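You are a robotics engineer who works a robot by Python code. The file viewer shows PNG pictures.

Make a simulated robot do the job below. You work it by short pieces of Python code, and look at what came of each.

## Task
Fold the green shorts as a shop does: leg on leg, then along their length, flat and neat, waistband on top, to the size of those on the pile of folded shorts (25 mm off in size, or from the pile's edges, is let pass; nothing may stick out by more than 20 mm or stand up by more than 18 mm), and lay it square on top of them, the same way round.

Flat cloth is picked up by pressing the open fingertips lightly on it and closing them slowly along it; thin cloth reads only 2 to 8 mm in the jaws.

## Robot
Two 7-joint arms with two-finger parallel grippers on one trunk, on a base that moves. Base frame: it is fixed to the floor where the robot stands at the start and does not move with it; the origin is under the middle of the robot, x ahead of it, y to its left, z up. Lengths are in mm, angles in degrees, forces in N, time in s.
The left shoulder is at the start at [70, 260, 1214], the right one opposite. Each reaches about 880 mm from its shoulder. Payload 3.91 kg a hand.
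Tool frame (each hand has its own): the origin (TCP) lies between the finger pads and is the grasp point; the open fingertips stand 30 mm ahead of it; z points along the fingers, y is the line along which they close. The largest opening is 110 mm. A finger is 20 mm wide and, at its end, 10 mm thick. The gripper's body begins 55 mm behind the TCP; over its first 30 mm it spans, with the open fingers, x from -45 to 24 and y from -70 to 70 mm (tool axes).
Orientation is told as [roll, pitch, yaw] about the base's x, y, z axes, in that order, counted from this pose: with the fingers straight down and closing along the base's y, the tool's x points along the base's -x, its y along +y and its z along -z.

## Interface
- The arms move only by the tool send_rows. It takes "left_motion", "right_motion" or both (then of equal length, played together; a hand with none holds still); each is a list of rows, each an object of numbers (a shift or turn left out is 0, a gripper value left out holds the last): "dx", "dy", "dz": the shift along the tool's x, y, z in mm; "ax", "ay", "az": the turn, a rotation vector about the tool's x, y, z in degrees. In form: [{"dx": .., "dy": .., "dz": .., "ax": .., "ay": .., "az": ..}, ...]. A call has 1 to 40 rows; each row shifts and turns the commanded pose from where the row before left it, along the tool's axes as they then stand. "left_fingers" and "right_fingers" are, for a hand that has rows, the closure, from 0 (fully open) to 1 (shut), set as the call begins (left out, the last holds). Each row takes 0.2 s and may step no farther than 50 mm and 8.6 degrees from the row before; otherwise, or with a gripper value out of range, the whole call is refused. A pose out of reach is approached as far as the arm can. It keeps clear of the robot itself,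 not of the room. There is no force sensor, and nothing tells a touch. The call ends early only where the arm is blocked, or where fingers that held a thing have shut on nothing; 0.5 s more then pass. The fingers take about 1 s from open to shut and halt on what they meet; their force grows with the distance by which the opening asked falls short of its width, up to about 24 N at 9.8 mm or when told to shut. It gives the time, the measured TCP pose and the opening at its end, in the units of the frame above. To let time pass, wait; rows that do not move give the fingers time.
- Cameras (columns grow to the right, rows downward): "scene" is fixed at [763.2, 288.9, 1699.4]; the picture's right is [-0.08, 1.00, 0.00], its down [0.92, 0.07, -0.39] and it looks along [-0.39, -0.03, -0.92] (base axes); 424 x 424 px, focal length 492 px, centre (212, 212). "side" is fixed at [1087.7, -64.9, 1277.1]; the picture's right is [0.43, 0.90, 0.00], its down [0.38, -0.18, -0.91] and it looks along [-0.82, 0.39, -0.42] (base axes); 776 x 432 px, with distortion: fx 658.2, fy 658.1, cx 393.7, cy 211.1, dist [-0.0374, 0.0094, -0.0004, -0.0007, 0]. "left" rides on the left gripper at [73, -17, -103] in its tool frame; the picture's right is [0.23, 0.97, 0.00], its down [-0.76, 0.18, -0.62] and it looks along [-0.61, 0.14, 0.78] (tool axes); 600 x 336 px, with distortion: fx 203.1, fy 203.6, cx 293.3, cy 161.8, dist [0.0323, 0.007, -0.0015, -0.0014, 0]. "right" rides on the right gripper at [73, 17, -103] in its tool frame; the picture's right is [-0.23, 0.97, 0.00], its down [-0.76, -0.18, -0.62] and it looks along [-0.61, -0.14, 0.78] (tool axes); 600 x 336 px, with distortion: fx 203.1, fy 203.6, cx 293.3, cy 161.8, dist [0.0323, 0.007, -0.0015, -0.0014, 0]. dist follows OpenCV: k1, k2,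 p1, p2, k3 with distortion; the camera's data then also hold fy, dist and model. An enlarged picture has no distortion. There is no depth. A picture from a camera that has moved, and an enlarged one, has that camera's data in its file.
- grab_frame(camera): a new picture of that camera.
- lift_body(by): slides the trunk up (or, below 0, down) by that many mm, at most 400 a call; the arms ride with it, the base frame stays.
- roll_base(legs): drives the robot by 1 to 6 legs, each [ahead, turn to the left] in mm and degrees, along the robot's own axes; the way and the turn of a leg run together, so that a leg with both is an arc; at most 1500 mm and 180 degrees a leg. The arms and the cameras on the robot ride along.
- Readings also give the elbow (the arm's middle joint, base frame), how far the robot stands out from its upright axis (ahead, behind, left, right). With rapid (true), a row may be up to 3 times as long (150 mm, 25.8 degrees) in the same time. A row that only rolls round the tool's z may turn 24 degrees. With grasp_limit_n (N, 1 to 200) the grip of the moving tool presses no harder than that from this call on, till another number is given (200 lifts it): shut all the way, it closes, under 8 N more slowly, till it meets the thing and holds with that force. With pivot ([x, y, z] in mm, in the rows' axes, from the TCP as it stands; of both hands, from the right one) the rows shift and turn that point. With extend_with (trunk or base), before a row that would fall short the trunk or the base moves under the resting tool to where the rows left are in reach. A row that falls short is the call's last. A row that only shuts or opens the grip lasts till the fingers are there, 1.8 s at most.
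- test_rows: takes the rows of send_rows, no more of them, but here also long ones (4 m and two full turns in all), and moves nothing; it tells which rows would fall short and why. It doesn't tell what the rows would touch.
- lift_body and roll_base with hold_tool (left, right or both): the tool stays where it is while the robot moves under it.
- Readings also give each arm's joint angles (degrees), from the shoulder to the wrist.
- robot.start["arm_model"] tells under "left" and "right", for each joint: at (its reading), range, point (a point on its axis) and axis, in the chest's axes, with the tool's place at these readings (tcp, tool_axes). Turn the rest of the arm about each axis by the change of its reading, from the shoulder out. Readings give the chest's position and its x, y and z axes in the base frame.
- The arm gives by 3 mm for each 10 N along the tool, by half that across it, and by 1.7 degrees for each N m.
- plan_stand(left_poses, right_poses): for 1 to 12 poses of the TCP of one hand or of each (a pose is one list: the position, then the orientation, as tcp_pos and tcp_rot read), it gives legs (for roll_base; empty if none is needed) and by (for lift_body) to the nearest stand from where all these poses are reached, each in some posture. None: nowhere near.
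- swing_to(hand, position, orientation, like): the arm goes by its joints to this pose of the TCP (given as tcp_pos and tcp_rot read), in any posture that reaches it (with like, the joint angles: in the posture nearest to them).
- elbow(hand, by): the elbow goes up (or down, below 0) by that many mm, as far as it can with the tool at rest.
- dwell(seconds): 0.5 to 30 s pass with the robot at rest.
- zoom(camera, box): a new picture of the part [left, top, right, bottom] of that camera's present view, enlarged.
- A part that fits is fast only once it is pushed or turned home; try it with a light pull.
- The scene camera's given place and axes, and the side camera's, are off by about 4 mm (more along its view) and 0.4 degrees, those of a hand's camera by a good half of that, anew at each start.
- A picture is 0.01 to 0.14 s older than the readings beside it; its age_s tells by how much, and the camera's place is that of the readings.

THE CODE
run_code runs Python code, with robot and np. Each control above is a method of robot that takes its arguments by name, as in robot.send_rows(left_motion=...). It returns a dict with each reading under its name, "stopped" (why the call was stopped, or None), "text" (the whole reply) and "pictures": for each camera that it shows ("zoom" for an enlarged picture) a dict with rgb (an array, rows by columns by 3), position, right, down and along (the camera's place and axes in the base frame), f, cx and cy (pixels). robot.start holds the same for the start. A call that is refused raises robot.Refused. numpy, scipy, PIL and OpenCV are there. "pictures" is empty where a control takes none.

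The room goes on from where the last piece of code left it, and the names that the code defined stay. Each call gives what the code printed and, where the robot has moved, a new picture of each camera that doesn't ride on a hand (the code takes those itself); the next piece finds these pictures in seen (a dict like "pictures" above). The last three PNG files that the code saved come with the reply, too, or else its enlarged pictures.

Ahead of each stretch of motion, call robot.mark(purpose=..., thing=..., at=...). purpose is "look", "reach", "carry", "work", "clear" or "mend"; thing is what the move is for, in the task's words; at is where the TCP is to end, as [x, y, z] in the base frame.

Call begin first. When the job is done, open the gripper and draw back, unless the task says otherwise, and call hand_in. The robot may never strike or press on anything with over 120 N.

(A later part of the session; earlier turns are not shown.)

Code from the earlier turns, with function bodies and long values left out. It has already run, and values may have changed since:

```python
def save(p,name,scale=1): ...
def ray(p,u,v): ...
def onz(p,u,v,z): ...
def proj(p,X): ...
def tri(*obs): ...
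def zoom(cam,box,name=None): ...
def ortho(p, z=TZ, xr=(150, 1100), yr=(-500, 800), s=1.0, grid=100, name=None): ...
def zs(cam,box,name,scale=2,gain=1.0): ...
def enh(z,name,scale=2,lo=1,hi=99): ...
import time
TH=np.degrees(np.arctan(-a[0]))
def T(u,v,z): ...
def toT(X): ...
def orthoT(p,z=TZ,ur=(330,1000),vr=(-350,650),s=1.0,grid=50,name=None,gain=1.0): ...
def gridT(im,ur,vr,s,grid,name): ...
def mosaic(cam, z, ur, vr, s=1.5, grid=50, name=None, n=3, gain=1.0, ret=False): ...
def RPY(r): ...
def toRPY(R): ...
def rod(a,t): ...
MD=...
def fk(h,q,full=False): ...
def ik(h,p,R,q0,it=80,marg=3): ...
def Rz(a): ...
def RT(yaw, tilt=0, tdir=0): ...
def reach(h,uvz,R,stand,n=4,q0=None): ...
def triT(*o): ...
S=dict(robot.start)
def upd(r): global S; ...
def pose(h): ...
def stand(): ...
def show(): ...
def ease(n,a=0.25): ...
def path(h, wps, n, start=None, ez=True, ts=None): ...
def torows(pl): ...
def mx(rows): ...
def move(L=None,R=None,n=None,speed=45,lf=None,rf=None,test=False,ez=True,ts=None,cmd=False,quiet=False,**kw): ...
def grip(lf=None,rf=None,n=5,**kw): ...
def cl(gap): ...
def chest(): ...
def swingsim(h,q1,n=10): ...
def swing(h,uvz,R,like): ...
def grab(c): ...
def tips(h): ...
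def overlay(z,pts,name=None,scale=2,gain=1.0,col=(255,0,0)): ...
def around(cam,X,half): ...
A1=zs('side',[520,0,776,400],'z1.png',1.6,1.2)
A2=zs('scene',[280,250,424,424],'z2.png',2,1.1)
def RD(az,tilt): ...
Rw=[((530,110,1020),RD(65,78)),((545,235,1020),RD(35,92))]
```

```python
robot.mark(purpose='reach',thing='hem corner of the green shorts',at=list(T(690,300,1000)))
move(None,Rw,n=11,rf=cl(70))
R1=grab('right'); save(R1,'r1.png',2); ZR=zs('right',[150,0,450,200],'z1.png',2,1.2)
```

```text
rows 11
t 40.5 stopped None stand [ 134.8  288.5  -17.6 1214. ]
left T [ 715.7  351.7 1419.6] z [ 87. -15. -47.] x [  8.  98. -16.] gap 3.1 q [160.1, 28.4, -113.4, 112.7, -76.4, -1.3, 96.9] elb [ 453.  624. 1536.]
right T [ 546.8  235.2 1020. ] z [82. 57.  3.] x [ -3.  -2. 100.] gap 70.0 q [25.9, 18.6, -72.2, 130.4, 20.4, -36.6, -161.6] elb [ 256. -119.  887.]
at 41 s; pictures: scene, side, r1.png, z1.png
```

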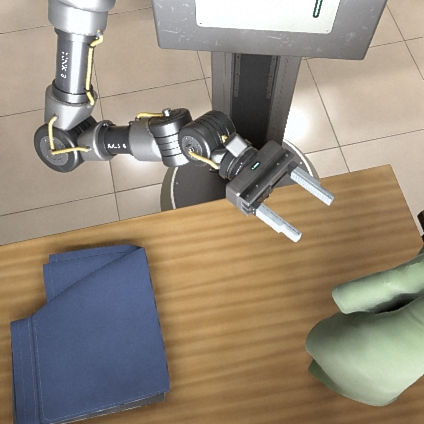

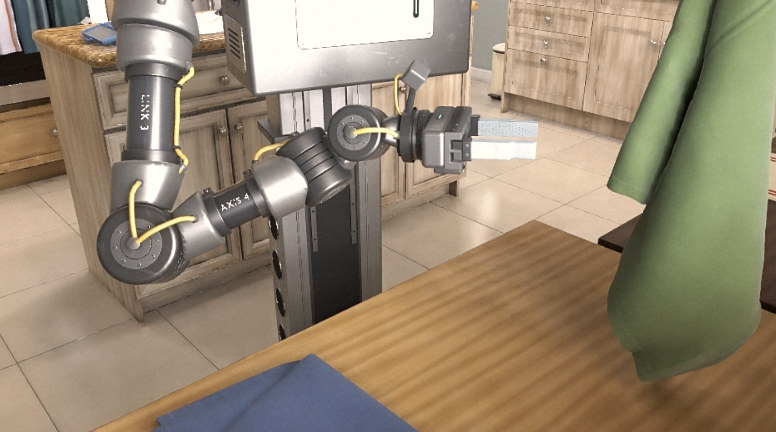

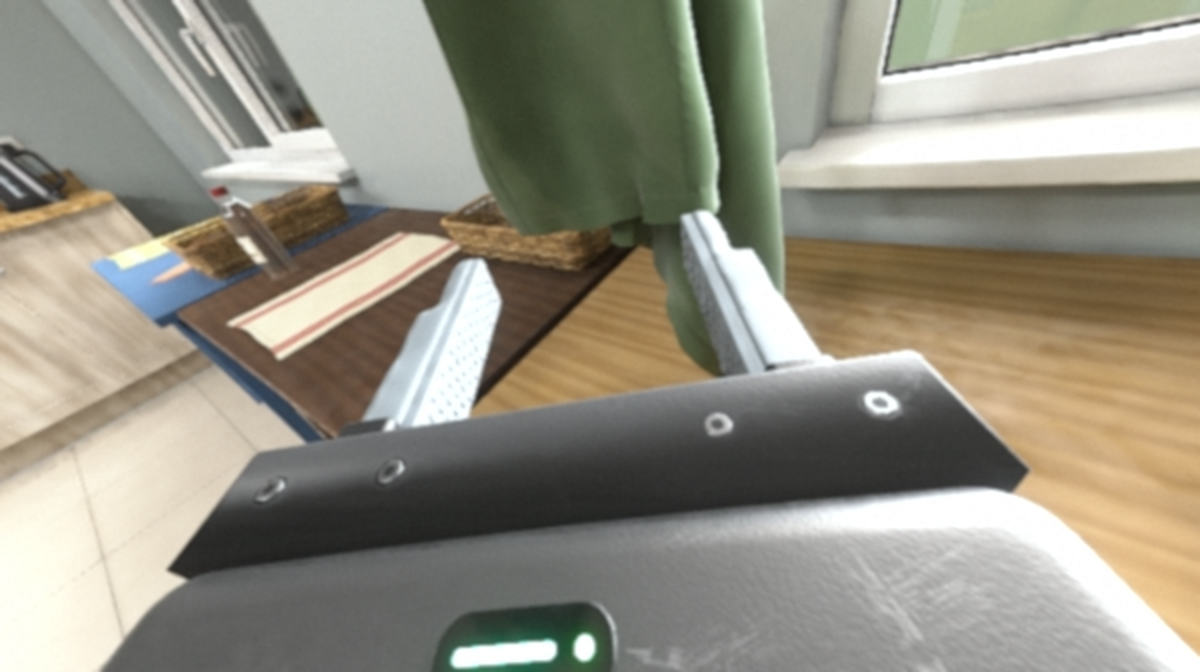

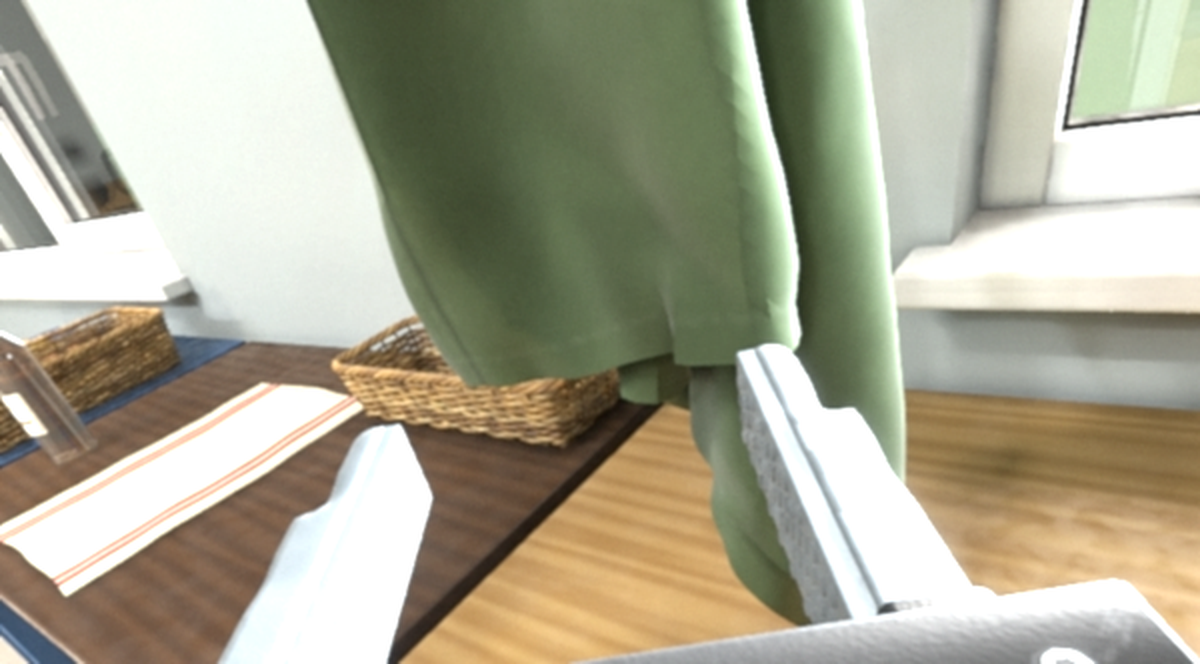

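```python
C4=around('scene',tips('right').mean(0),40); C5=around('side',tips('right').mean(0),36); print(proj(C4,tips('right'))*2,proj(C5,tips('right'))*1.5)
overlay(C4,tips('right'),'z1.png',2,0.8); overlay(C5,tips('right'),'z2.png',1.5,0.8)
ZR2=zoom('right',[230,70,380,150]); enh(ZR2,'z3.png',2)
for uv in [(470,385),(675,365),(798,345),(380,195),(310,5)]:
    o,d=ray(ZR,uv[0]/2,uv[1]/2); print(uv,[toT(o+d*t).round() for t in(240,270,300,330)])
```

```text
[[562.9 290.6]
 [588.5 229.5]
 [263.  627. ]
 [281.8 572.8]] [[587.7 321.8]
 [595.2 185.6]
 [575.3 487.7]
 [583.2 342.2]]
(470, 385) [array([ 613.,  332., 1002.]), array([631., 354., 991.]), array([649., 375., 980.]), array([667., 397., 969.])]
(675, 365) [array([655., 278., 992.]), array([678., 293., 980.]), array([701., 308., 968.]), array([725., 323., 956.])]
(798, 345) [array([673., 243., 992.]), array([699., 254., 980.]), array([724., 264., 968.]), array([750., 274., 956.])]
(380, 195) [array([ 617.,  348., 1062.]), array([ 636.,  372., 1058.]), array([ 654.,  395., 1055.]), array([ 673.,  418., 1052.])]
(310, 5) [array([ 618.,  349., 1109.]), array([ 636.,  372., 1111.]), array([ 655.,  396., 1114.]), array([ 673.,  419., 1116.])]
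at 41 s; pictures: z1.png, z2.png, z3.png
```

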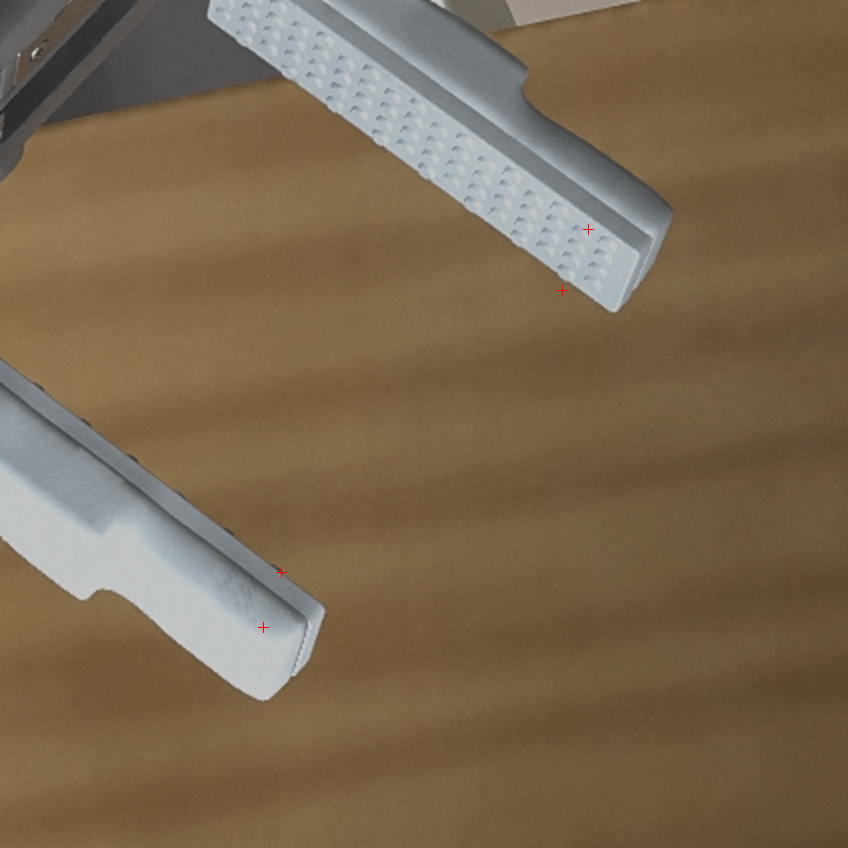

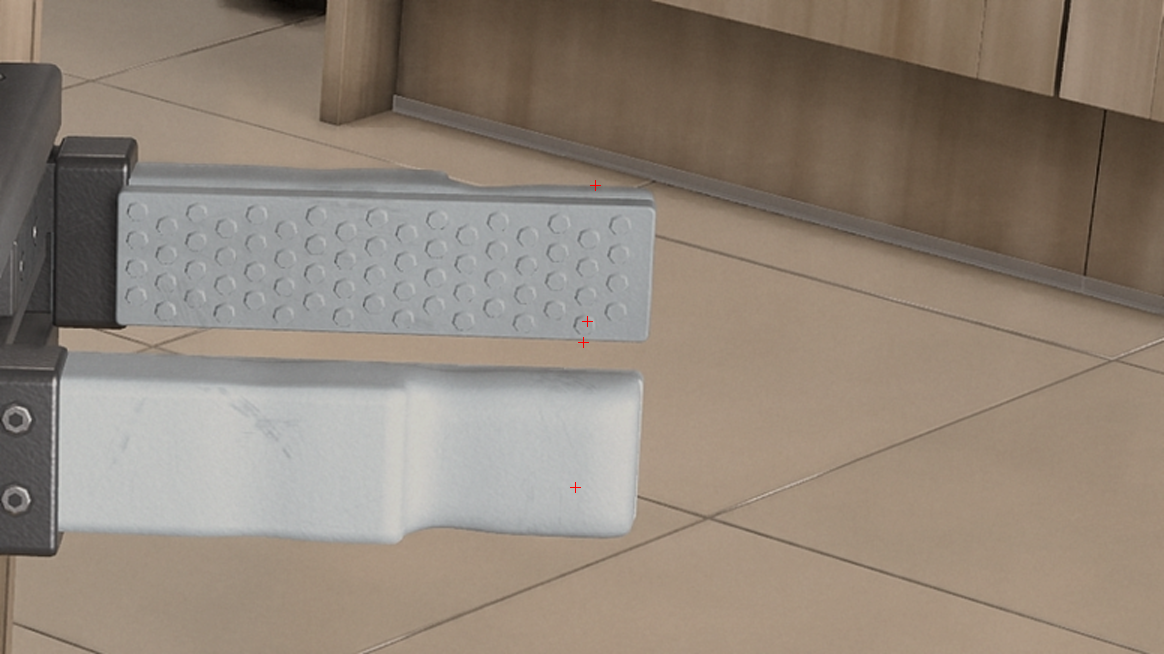

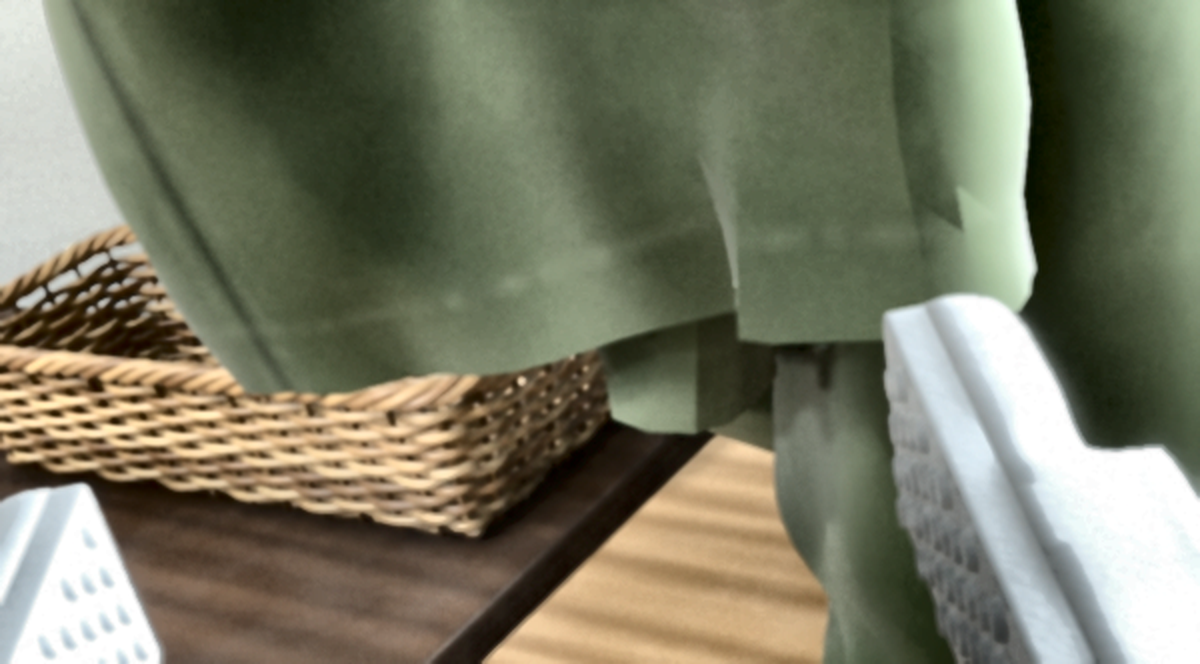

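```python
X1,_=tri((C4,614/2,312/2),(C5,647/1.5,341/1.5)); X2,_=tri((C4,639/2,251/2),(C5,655/1.5,205/1.5))
tp=tips('right'); OFF=((X1-tp[0])+(X2-tp[1]))/2; print('OFF',toT(OFF))
_grab=grab; _zoom=zoom
def fix(p,cam):
    p=dict(p)
    if cam in('scene','side'): p['position']=np.array(p['position'])-OFF
    return p
def grab(c): return fix(robot.grab_frame(camera=c)['pictures'][c],c)
def zoom(cam,box,name=None):
    z=fix(robot.zoom(camera=cam,box=box)['pictures']['zoom'],cam)
    if name: save(z,name)
    return z
Lw=[((735,370,1425),Rz(55)@RT(-90,50,-10))]
Rw=[((530,290,1015),RD(5,88))]
move(Lw,Rw,test=True,n=10);
print(reach('left',*Lw[0],stand(),q0=S['left_joint angles']),reach('right',*Rw[0],stand(),q0=S['right_joint angles']))
```

```text
OFF [ 4.2  7.6 -3.3]
10 [6.8 6.6] left hand would fall short: row 9 (row 9: joint 3, 5 at its end (1 is at the shoulder); short by 2.0 mm and 3.0 degrees; the last pose is in reach with the trunk moved by 50.0 mm; with extend_with the robot looks for a place from which the rows are in reach)
right hand would fall short: row 3, 4, 5, 6, 7, 8, 9 (row 3: joint 7 at its end (1 is at the shoulder); short by 7.0 mm and 4.0 degrees; the last pose is in reach with the trunk moved by 100.0 mm; with extend_with the robot looks for a place from which the rows are in reach)
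(30, None, array([ 162.,   -3., -144.,   85.,  -81.,   30.,  119.]), array([209., 225., 351.])) (82, None, array([  45.,    1., -112.,  117.,   81.,  -38., -169.]), array([ 331., -239., -275.]))
at 41 s; pictures: scene, side
```

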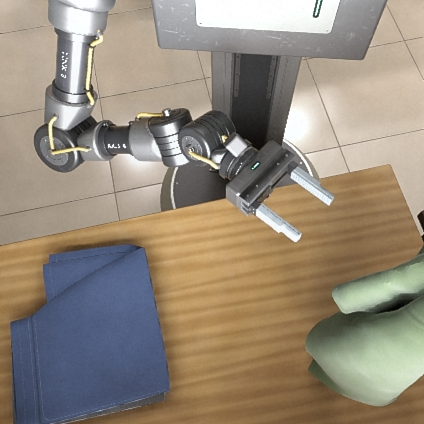

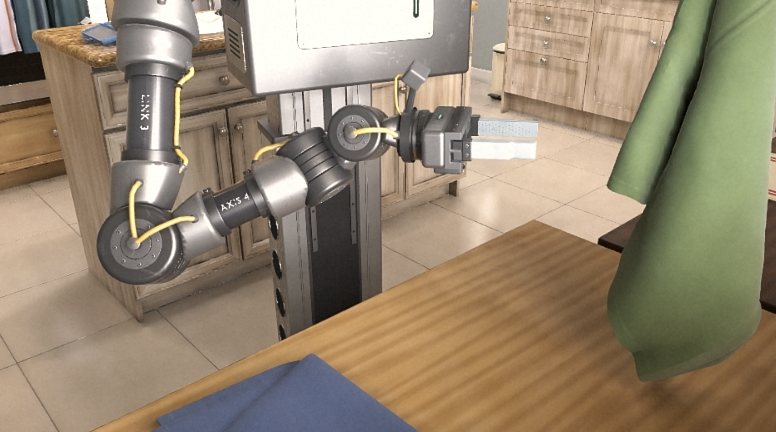

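```python
def reach2(h,uvz,R,stand,ref=None):
    u,v,hd,cz=stand; Rb=Rz(TH+hd); p=Rb.T@(T(*uvz)-T(u,v,cz)); Rl=Rb.T@R; m=MD[h]['rng']; out=[]
    j7=ref if ref is not None else (80 if h=='left' else -110)
    for s in ([20,20,-20,100,0,-30],[40,35,-60,100,-10,0],[80,30,-100,100,-50,10],[130,25,-115,100,-60,20],[150,10,-130,80,-60,40]):
        q,e,el=ik(h,p,Rl,s+[j7],it=50,marg=1); mg=np.minimum(q-m[:,0],m[:,1]-q).min()
        if e<2 and abs(q[6]-j7)<130: out.append((round(mg),q.round(),el.round()))
    return max(out,key=lambda t:t[0]) if out else (None,None,None)
for hd in(-17.6,0):
  for cz in(1320,1420):
    st=(135,288,hd,cz); print('--',st)
    print(' L',[(X,t,reach2('left',(730,370,1425),Rz(X)@RT(-90,t,-10),st,120)[0]) for X in(50,70,90) for t in(20,40,62)])
    print(' R',[(az,t,reach2('right',(660,300,1005),RD(az,t),st)[0],reach2('right',(570,290,1015),RD(az,t),st)[0]) for az in(-10,10,30) for t in(70,88)])
    print(' hang',[(u,t,reach2('left',(u,520,1260),RT(-90,t,0),st)[0],reach2('right',(u,110,1370),RT(-90,t,0),st)[0]) for u in(500,600) for t in(0,25,50)])
```

```text
-- (135, 288, -17.6, 1320)
 L [(50, 20, 1), (50, 40, 1), (50, 62, 1), (70, 20, None), (70, 40, None), (70, 62, None), (90, 20, None), (90, 40, None), (90, 62, None)]
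 R [(-10, 70, 9, 2), (-10, 88, 1, None), (10, 70, 18, 15), (10, 88, 13, 4), (30, 70, 29, 27), (30, 88, 28, 9)]
 hang [(500, 0, None, 17), (500, 25, None, 16), (500, 50, None, 3), (600, 0, 1, 19), (600, 25, None, 18), (600, 50, None, 16)]
-- (135, 288, -17.6, 1420)
 L [(50, 20, 2), (50, 40, 1), (50, 62, 1), (70, 20, 1), (70, 40, 1), (70, 62, None), (90, 20, 1), (90, 40, None), (90, 62, None)]
 R [(-10, 70, 4, 7), (-10, 88, None, 1), (10, 70, 18, 3), (10, 88, 14, 9), (30, 70, 27, 28), (30, 88, 25, 18)]
 hang [(500, 0, None, 19), (500, 25, None, 10), (500, 50, None, None), (600, 0, 3, 20), (600, 25, None, 19), (600, 50, None, 14)]
-- (135, 288, 0, 1320)
 L [(50, 20, 2), (50, 40, 1), (50, 62, 1), (70, 20, None), (70, 40, None), (70, 62, None), (90, 20, None), (90, 40, None), (90, 62, None)]
 R [(-10, 70, 5, None), (-10, 88, None, None), (10, 70, 20, 4), (10, 88, 6, None), (30, 70, 32, 17), (30, 88, 17, None)]
 hang [(500, 0, 8, 9), (500, 25, None, 7), (500, 50, None, None), (600, 0, 10, 11), (600, 25, 10, 9), (600, 50, None, 5)]
-- (135, 288, 0, 1420)
 L [(50, 20, 5), (50, 40, 1), (50, 62, 1), (70, 20, 1), (70, 40, None), (70, 62, None), (90, 20, None), (90, 40, None), (90, 62, None)]
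 R [(-10, 70, 13, None), (-10, 88, 5, None), (10, 70, 14, 8), (10, 88, 11, 1), (30, 70, 37, 7), (30, 88, 28, 8)]
 hang [(500, 0, 2, 11), (500, 25, None, None), (500, 50, None, None), (600, 0, 13, 13), (600, 25, 6, 12), (600, 50, None, None)]
at 41 s; pictures: none, as the robot has not moved
```

```python
def track(h,q,wps,stand,p0R0,n=12):
    u,v,hd,cz=stand; Rb=Rz(TH+hd); m=MD[h]['rng']; worst=99
    for p,R in path(h,wps,n,p0R0,False)[1:]:
        q,e,el=ik(h,Rb.T@(p-T(u,v,cz)),Rb.T@R,q,it=32,marg=1)
        if e>3: return None,q.round()
        worst=min(worst,np.minimum(q-m[:,0],m[:,1]-q).min())
    return round(worst),q.round()
st=(135,288,-17.6,1370)
for pos in[(700,470,1425),(760,420,1425),(620,520,1425)]:
  for t in(10,35,62,85):
    print(pos,t,[(X,reach2('left',pos,Rz(X)@RT(-90,t,-10),st,100)[:2]) for X in(55,75)])
```

```text
(700, 470, 1425) 10 [(55, (1, array([ 154.,   28., -136.,   99.,  -83.,   42.,  122.]))), (75, (1, array([ 154.,   25., -139.,   96.,  -83.,   46.,  139.])))]
(700, 470, 1425) 35 [(55, (1, array([ 156.,   20., -137.,  112.,  -83.,   25.,  136.]))), (75, (1, array([ 154.,   11., -146.,  103.,  -83.,   36.,  146.])))]
(700, 470, 1425) 62 [(55, (1, array([ 155.,    3., -145.,  125.,  -83.,   10.,  156.]))), (75, (None, None))]
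(700, 470, 1425) 85 [(55, (None, None)), (75, (None, None))]
(760, 420, 1425) 10 [(55, (1, array([ 145.,   18., -138.,   79.,  -83.,   45.,  113.]))), (75, (1, array([ 145.,   14., -144.,   76.,  -83.,   50.,  129.])))]
(760, 420, 1425) 35 [(55, (1, array([ 148.,   12., -138.,   94.,  -83.,   25.,  128.]))), (75, (None, None))]
(760, 420, 1425) 62 [(55, (None, None)), (75, (None, None))]
(760, 420, 1425) 85 [(55, (None, None)), (75, (None, None))]
(620, 520, 1425) 10 [(55, (1, array([ 166.,   37., -137.,  118.,  -83.,   44.,  130.]))), (75, (1, array([ 166.,   34., -139.,  116.,  -83.,   47.,  147.])))]
(620, 520, 1425) 35 [(55, (1, array([ 167.,   27., -135.,  131.,  -83.,   29.,  145.]))), (75, (1, array([ 165.,   19., -142.,  124.,  -83.,   37.,  156.])))]
(620, 520, 1425) 62 [(55, (None, None)), (75, (None, None))]
(620, 520, 1425) 85 [(55, (None, None)), (75, (None, None))]
at 41 s; pictures: none, as the robot has not moved
```

```python
robot.mark(purpose='reach',thing='hem corner of the green shorts',at=list(T(670,300,1010)))
r=upd(robot.lift_body(by=195,hold_tool='both')); show()
Lw=[((725,360,1440),RT(-55,32,-25)),((735,365,1452),RT(-10,10,-60))]
Rw=[((540,255,1020),RD(22,82))]
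move(Lw,Rw,test=True,n=16);
```

```text
t 44.1 stopped None stand [ 134.8  288.5  -17.6 1407.6]
left T [ 715.8  352.  1418.9] z [ 87. -15. -47.] x [  8.  98. -16.] gap 3.1 q [144.8, 23.6, -122.9, 138.0, -76.8, -27.6, 128.4] elb [ 532.  570. 1690.]
right T [ 546.4  235.1 1019.9] z [82. 57.  4.] x [ -3.  -2. 100.] gap 70.0 q [16.3, 19.7, -77.7, 100.5, 24.1, -1.3, -159.6] elb [ 197. -107. 1058.]
16 [3.9 7.6] every row is in reach
at 44 s; pictures: scene, side
```

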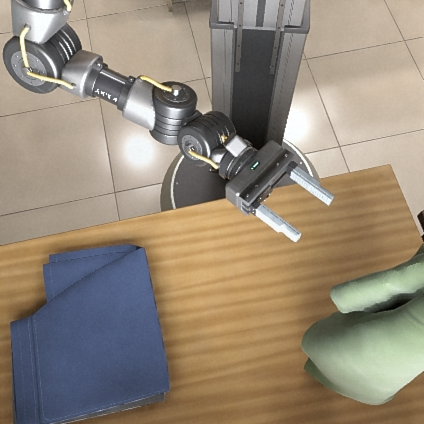

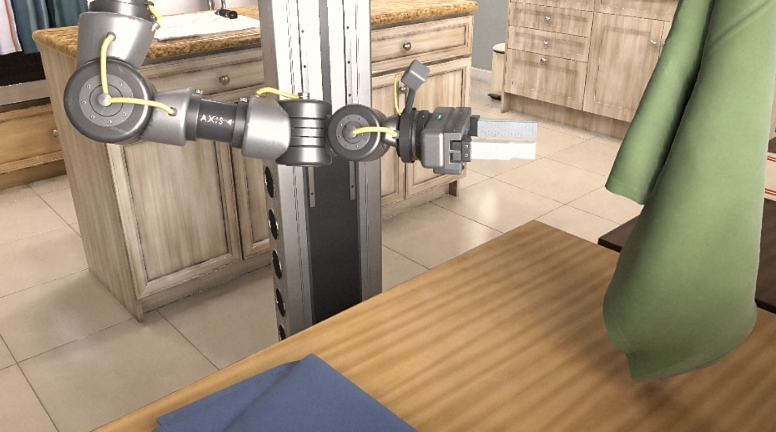

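```python
move(Lw,Rw,n=16)
time.sleep(2.5)
R2=grab('right'); save(R2,'r1.png',2); A1=zs('side',[500,60,776,300],'z1.png',1.6,1.1); A2=zs('scene',[270,230,424,424],'z2.png',2,1.0)
```

```text
rows 16
t 49.4 stopped None stand [ 134.8  288.5  -17.6 1409.4]
left T [ 734.6  365.3 1452.5] z [  9. -15. -98.] x [-98.  17. -12.] gap 3.1 q [143.3, 27.0, -124.8, 89.5, -73.3, 43.3, 156.3] elb [ 540.  590. 1678.]
right T [ 540.1  254.8 1020.3] z [ 92.  37. -14.] x [13.  6. 99.] gap 70.0 q [11.1, 12.3, -79.3, 105.0, 38.3, -20.1, -172.9] elb [ 182.  -52. 1041.]
at 53 s; pictures: scene, side, r1.png, z1.png, z2.png
```

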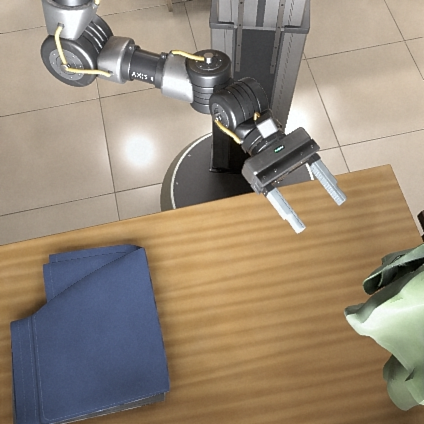

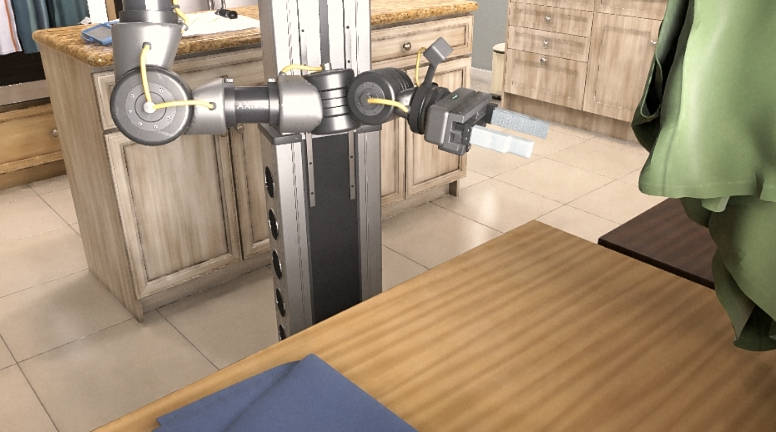

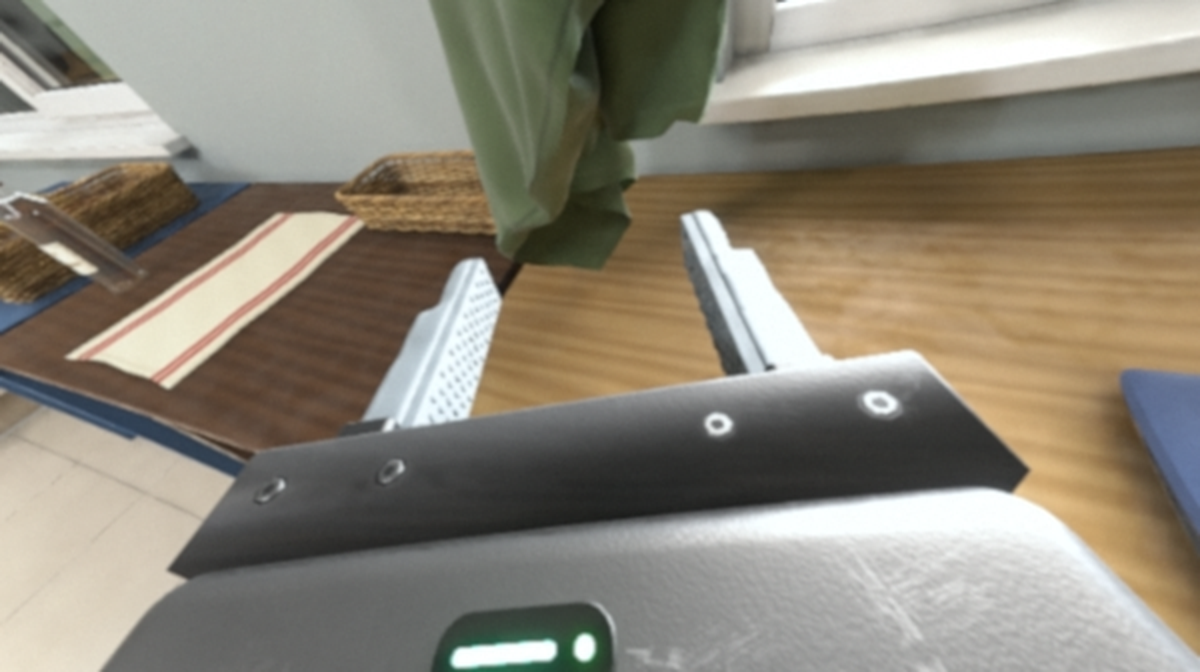

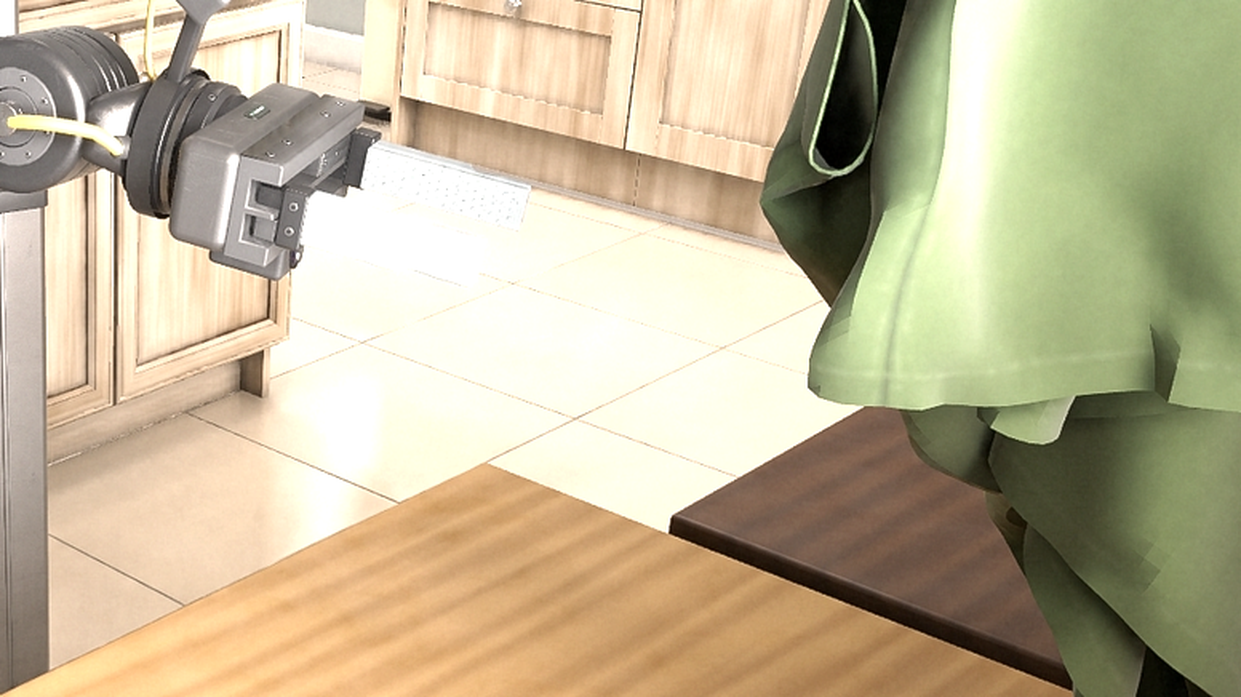

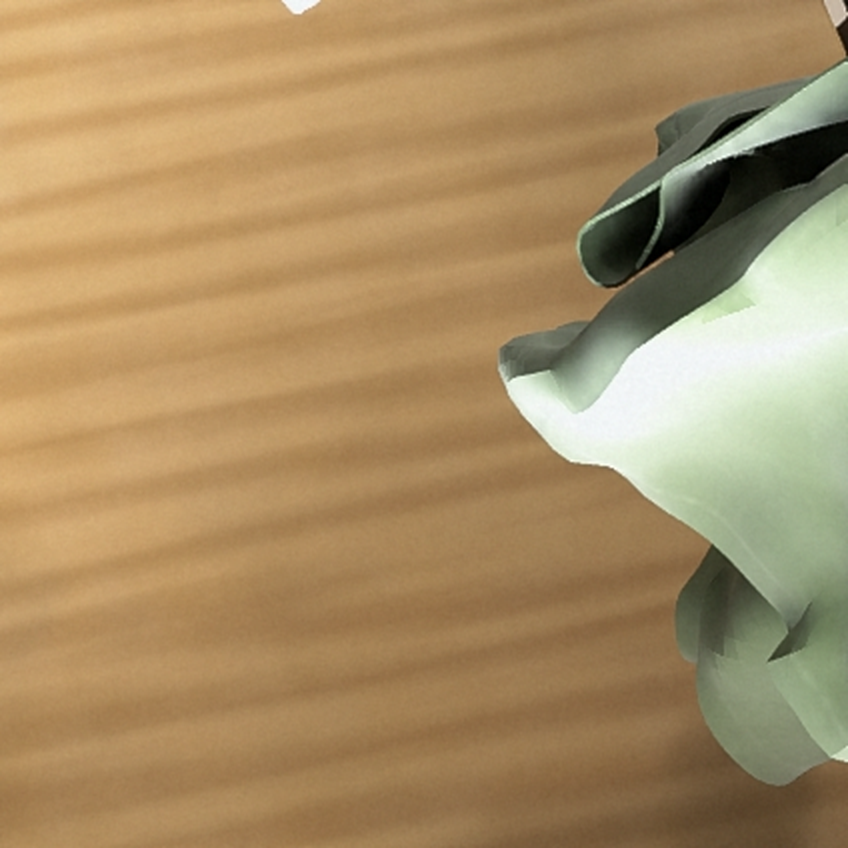

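```python
A3=zoom('side',[560,0,776,220]); enh(A3,'z1.png',1.7)
L4=grab('left'); save(L4,'l1.png',2)
ZR3=zoom('right',[190,0,410,145]); enh(ZR3,'z2.png',2)
print('corner',triT((A1,812/1.6,390/1.6),(A2,503/2,365/2)),'seam',triT((A1,887/1.6,405/1.6),(A2,572/2,460/2)),'kink',triT((A1,1168/1.6,400/1.6),(A2,770/2,660/2)),'W2',triT((A1,835/1.6,172/1.6),(A2,600/2,282/2)))
```

```text
corner (array([715.1, 258.2, 991.3]), [3.4, 3.4]) seam (array([745.2, 268.1, 991. ]), [1.2, 1.2]) kink (array([ 822.7,  303.2, 1008.1]), [4.4, 4.4]) W2 (array([ 707.3,  267.9, 1073.9]), [1.0, 1.0])
at 58 s; pictures: z1.png, l1.png, z2.png
```

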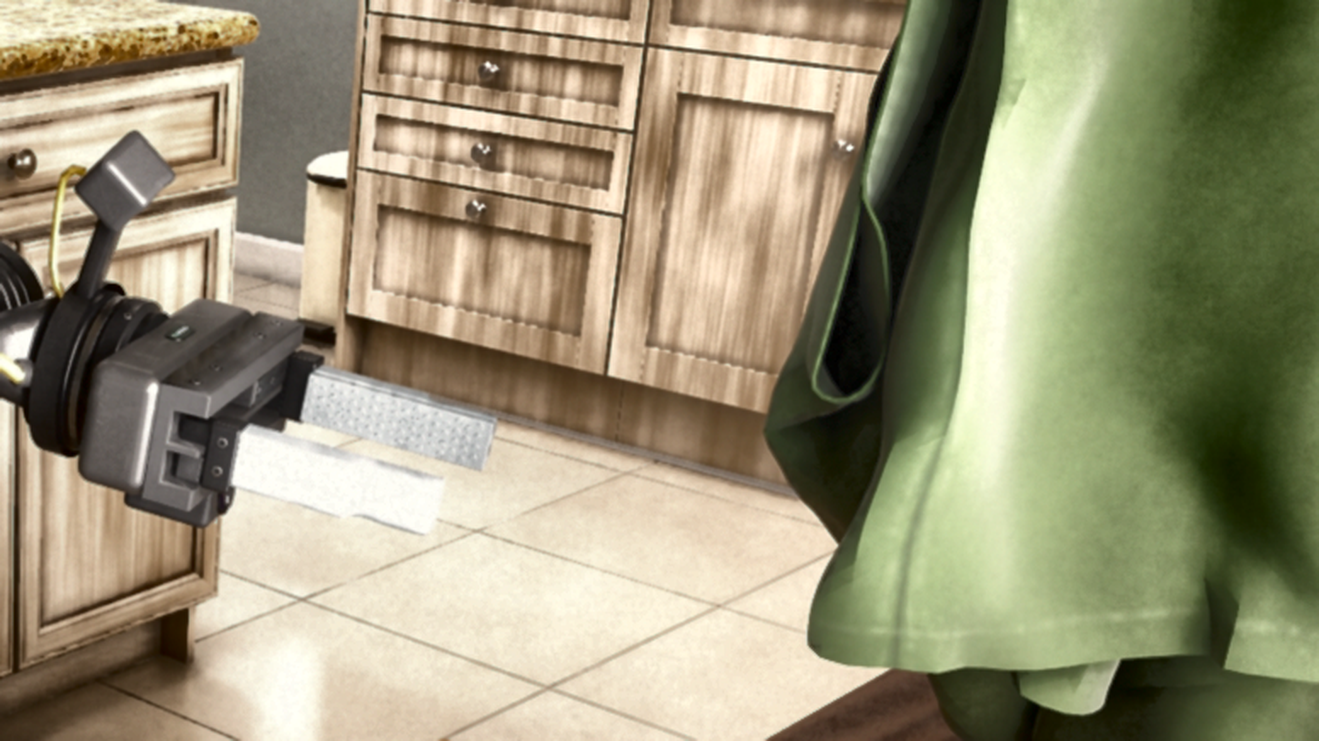

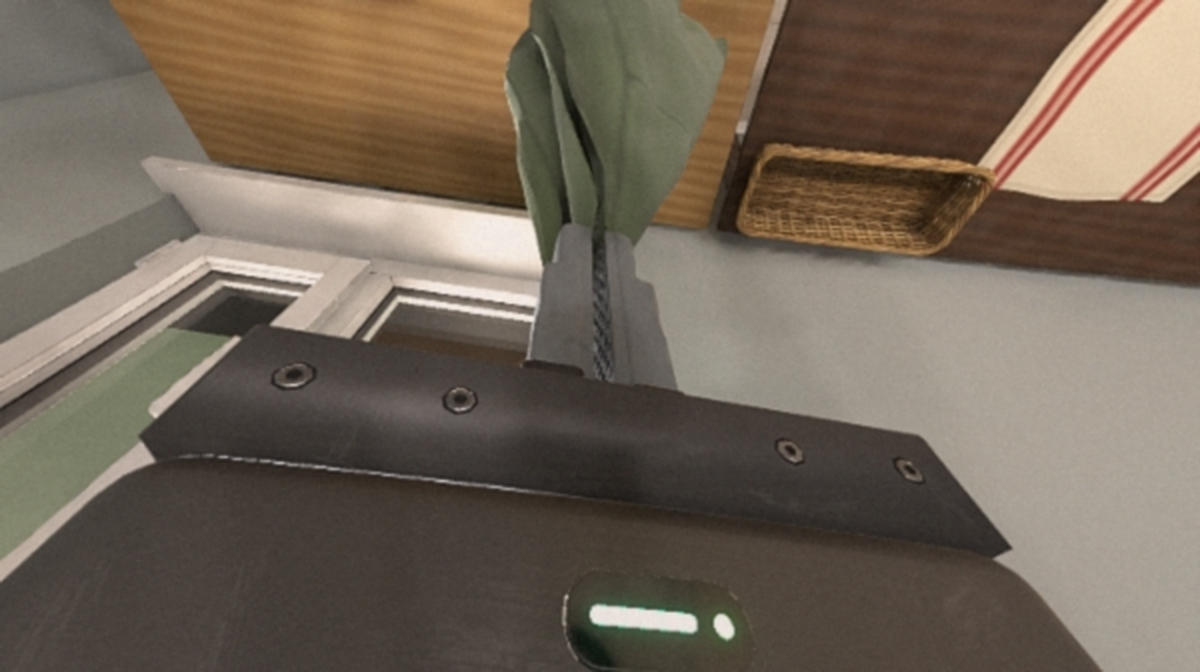

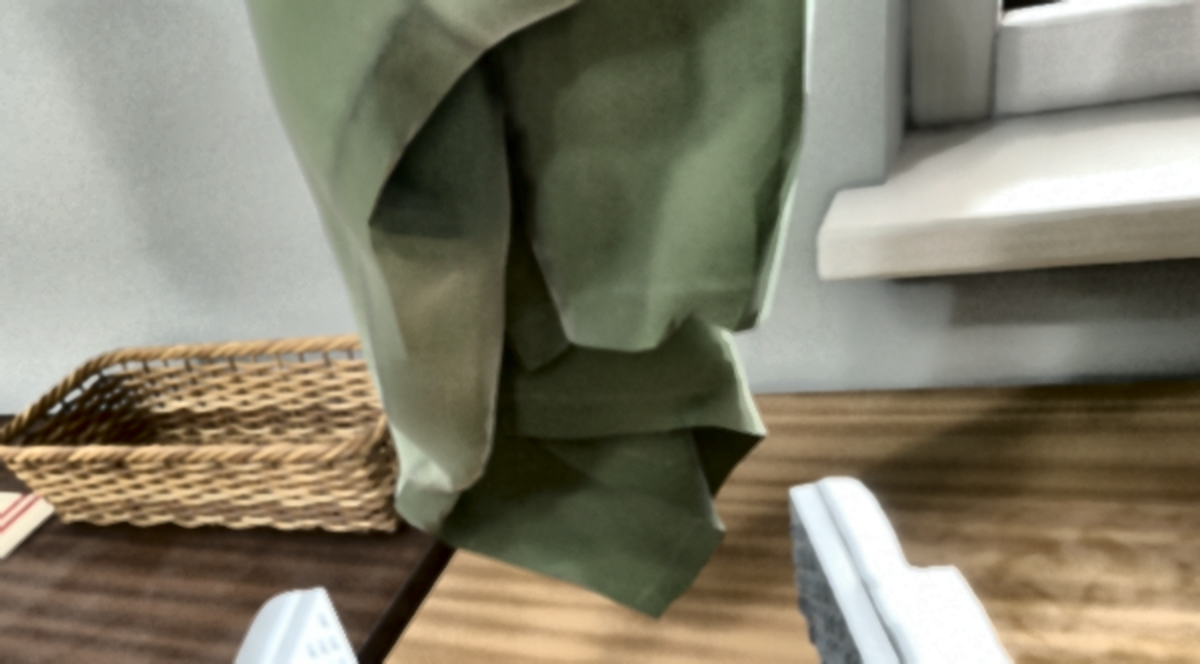

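```python
robot.mark(purpose='reach',thing='hem corner of the green shorts',at=list(T(728,270,1013)))
move(None,[((600,215,1015),RD(35,85)),((668,212,1013),RD(45,88))],n=8,rf=cl(64))
R3=grab('right'); ZR4=zs('right',[190,20,410,170],'z1.png',2,1.2); A1=zs('side',[560,90,776,260],'z2.png',1.6,1.0); A2=zs('scene',[290,240,410,360],'z3.png',2,1.0)
```

```text
rows 8
t 60.4 stopped None stand [ 134.8  288.5  -17.6 1409.4]
left T [ 734.5  364.9 1452.7] z [  9. -15. -98.] x [-98.  17. -12.] gap 3.1 q [143.3, 27.0, -124.7, 89.5, -73.3, 43.3, 156.2] elb [ 540.  590. 1678.]
right T [ 667.3  211.9 1012.8] z [71. 71. -3.] x [  3.   2. 100.] gap 64.1 q [34.6, 15.9, -76.8, 80.0, 7.7, 8.2, -140.7] elb [ 307. -116. 1107.]
at 62 s; pictures: scene, side, z1.png, z2.png, z3.png
```

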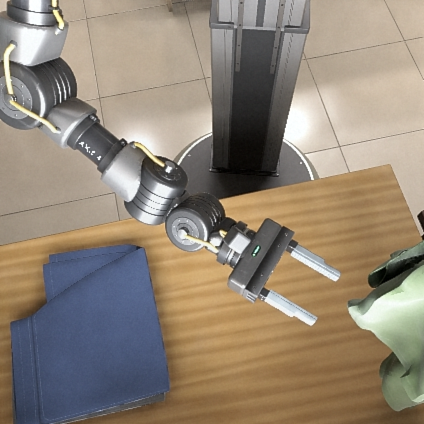

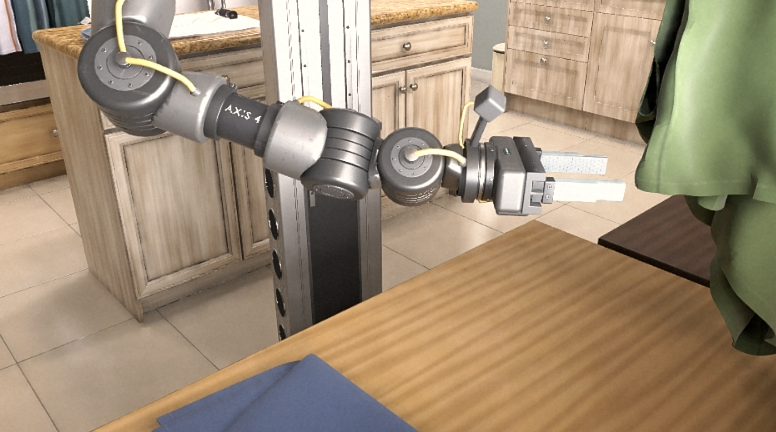

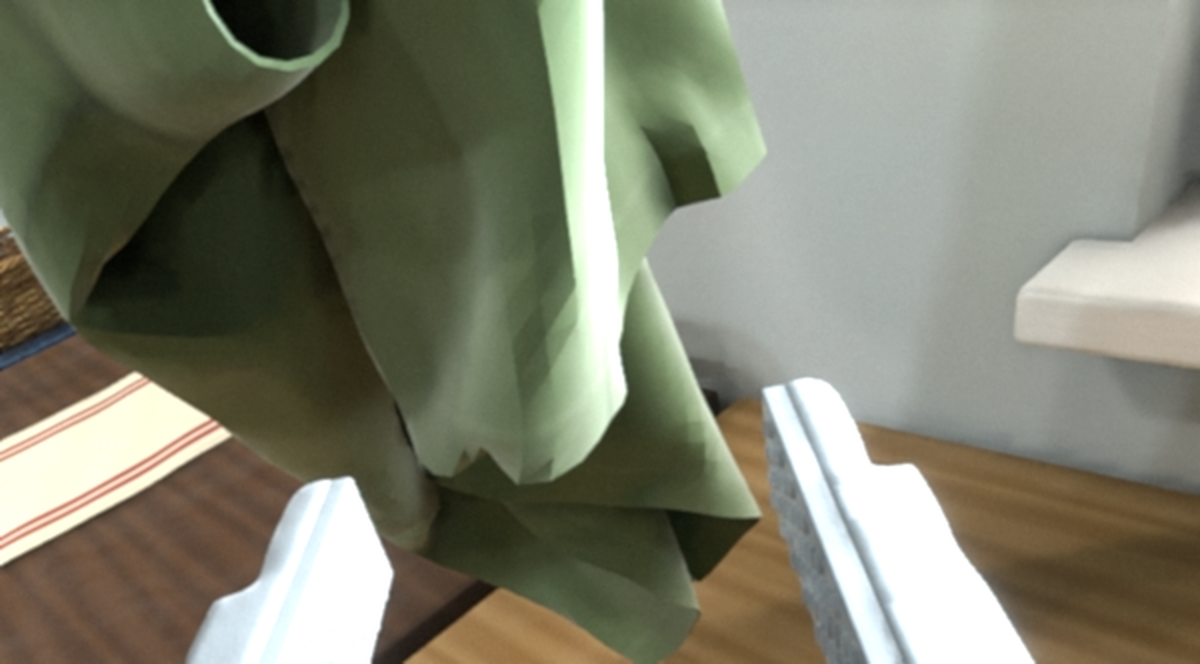

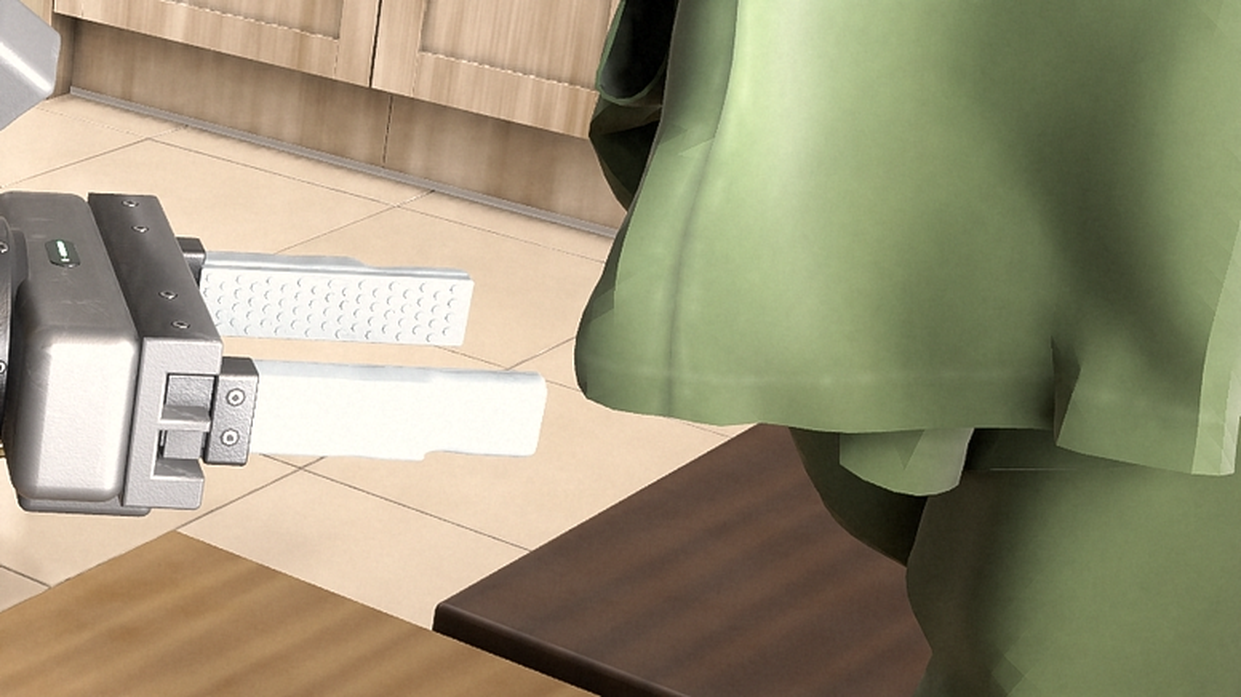

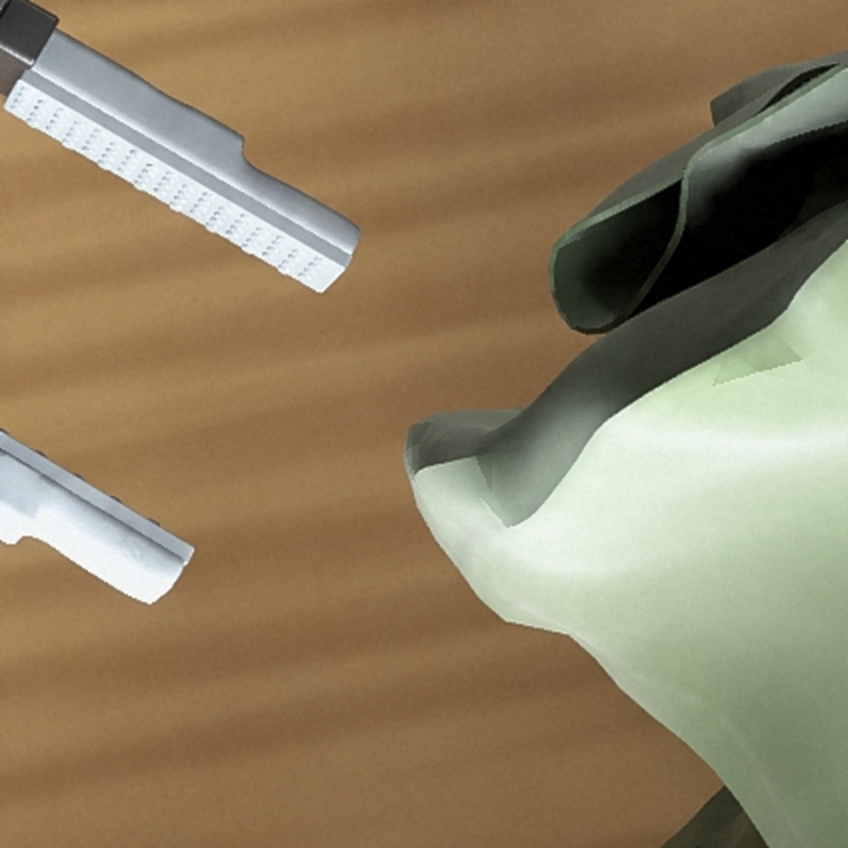

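```python
c,_=triT((A1,580/1.6,392/1.6),(A2,408/2,450/2)); s,_=triT((A1,672/1.6,418/1.6),(A2,505/2,618/2)); print(c,s)
g=np.array([c[0]+17+3,c[1]+17-3,c[2]+24]); print(g)
move(None,[(tuple(g),RD(45,88))],n=6)
ZR4=zs('right',[190,20,410,170],'z1.png',2,1.2)
grip(rf=1,n=4); show()
zs('right',[190,20,410,170],'z2.png',2,1.2); A2=zs('scene',[290,240,410,360],'z3.png',2,1.0)
```

```text
[699.4 264.1 994.7] [730.6 269.3 994.4]
[ 719.4  278.1 1018.7]
rows 6
t 65.2 stopped None stand [ 134.8  288.5  -17.6 1409.3]
left T [ 734.7  364.9 1452.6] z [  9. -15. -98.] x [-98.  17. -12.] gap 3.1 q [143.3, 27.0, -124.7, 89.5, -73.3, 43.3, 156.2] elb [ 540.  590. 1678.]
right T [ 720.2  278.6 1017.8] z [71. 71. -3.] x [  3.   2. 100.] gap 64.1 q [38.2, 3.1, -76.7, 65.1, 7.0, 9.6, -140.2] elb [ 355.  -44. 1116.]
t 71.5 stopped None stand [ 134.8  288.5  -17.6 1409.3]
left T [ 734.8  365.  1452.5] z [  9. -15. -98.] x [-98.  17. -12.] gap 3.1 q [143.3, 27.0, -124.7, 89.5, -73.3, 43.3, 156.2] elb [ 540.  590. 1678.]
right T [ 719.6  278.6 1017.8] z [71. 71. -3.] x [  3.   2. 100.] gap 3.2 q [38.2, 3.2, -76.8, 65.3, 7.1, 9.5, -140.3] elb [ 355.  -44. 1116.]
at 72 s; pictures: scene, side, z1.png, z2.png, z3.png
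```

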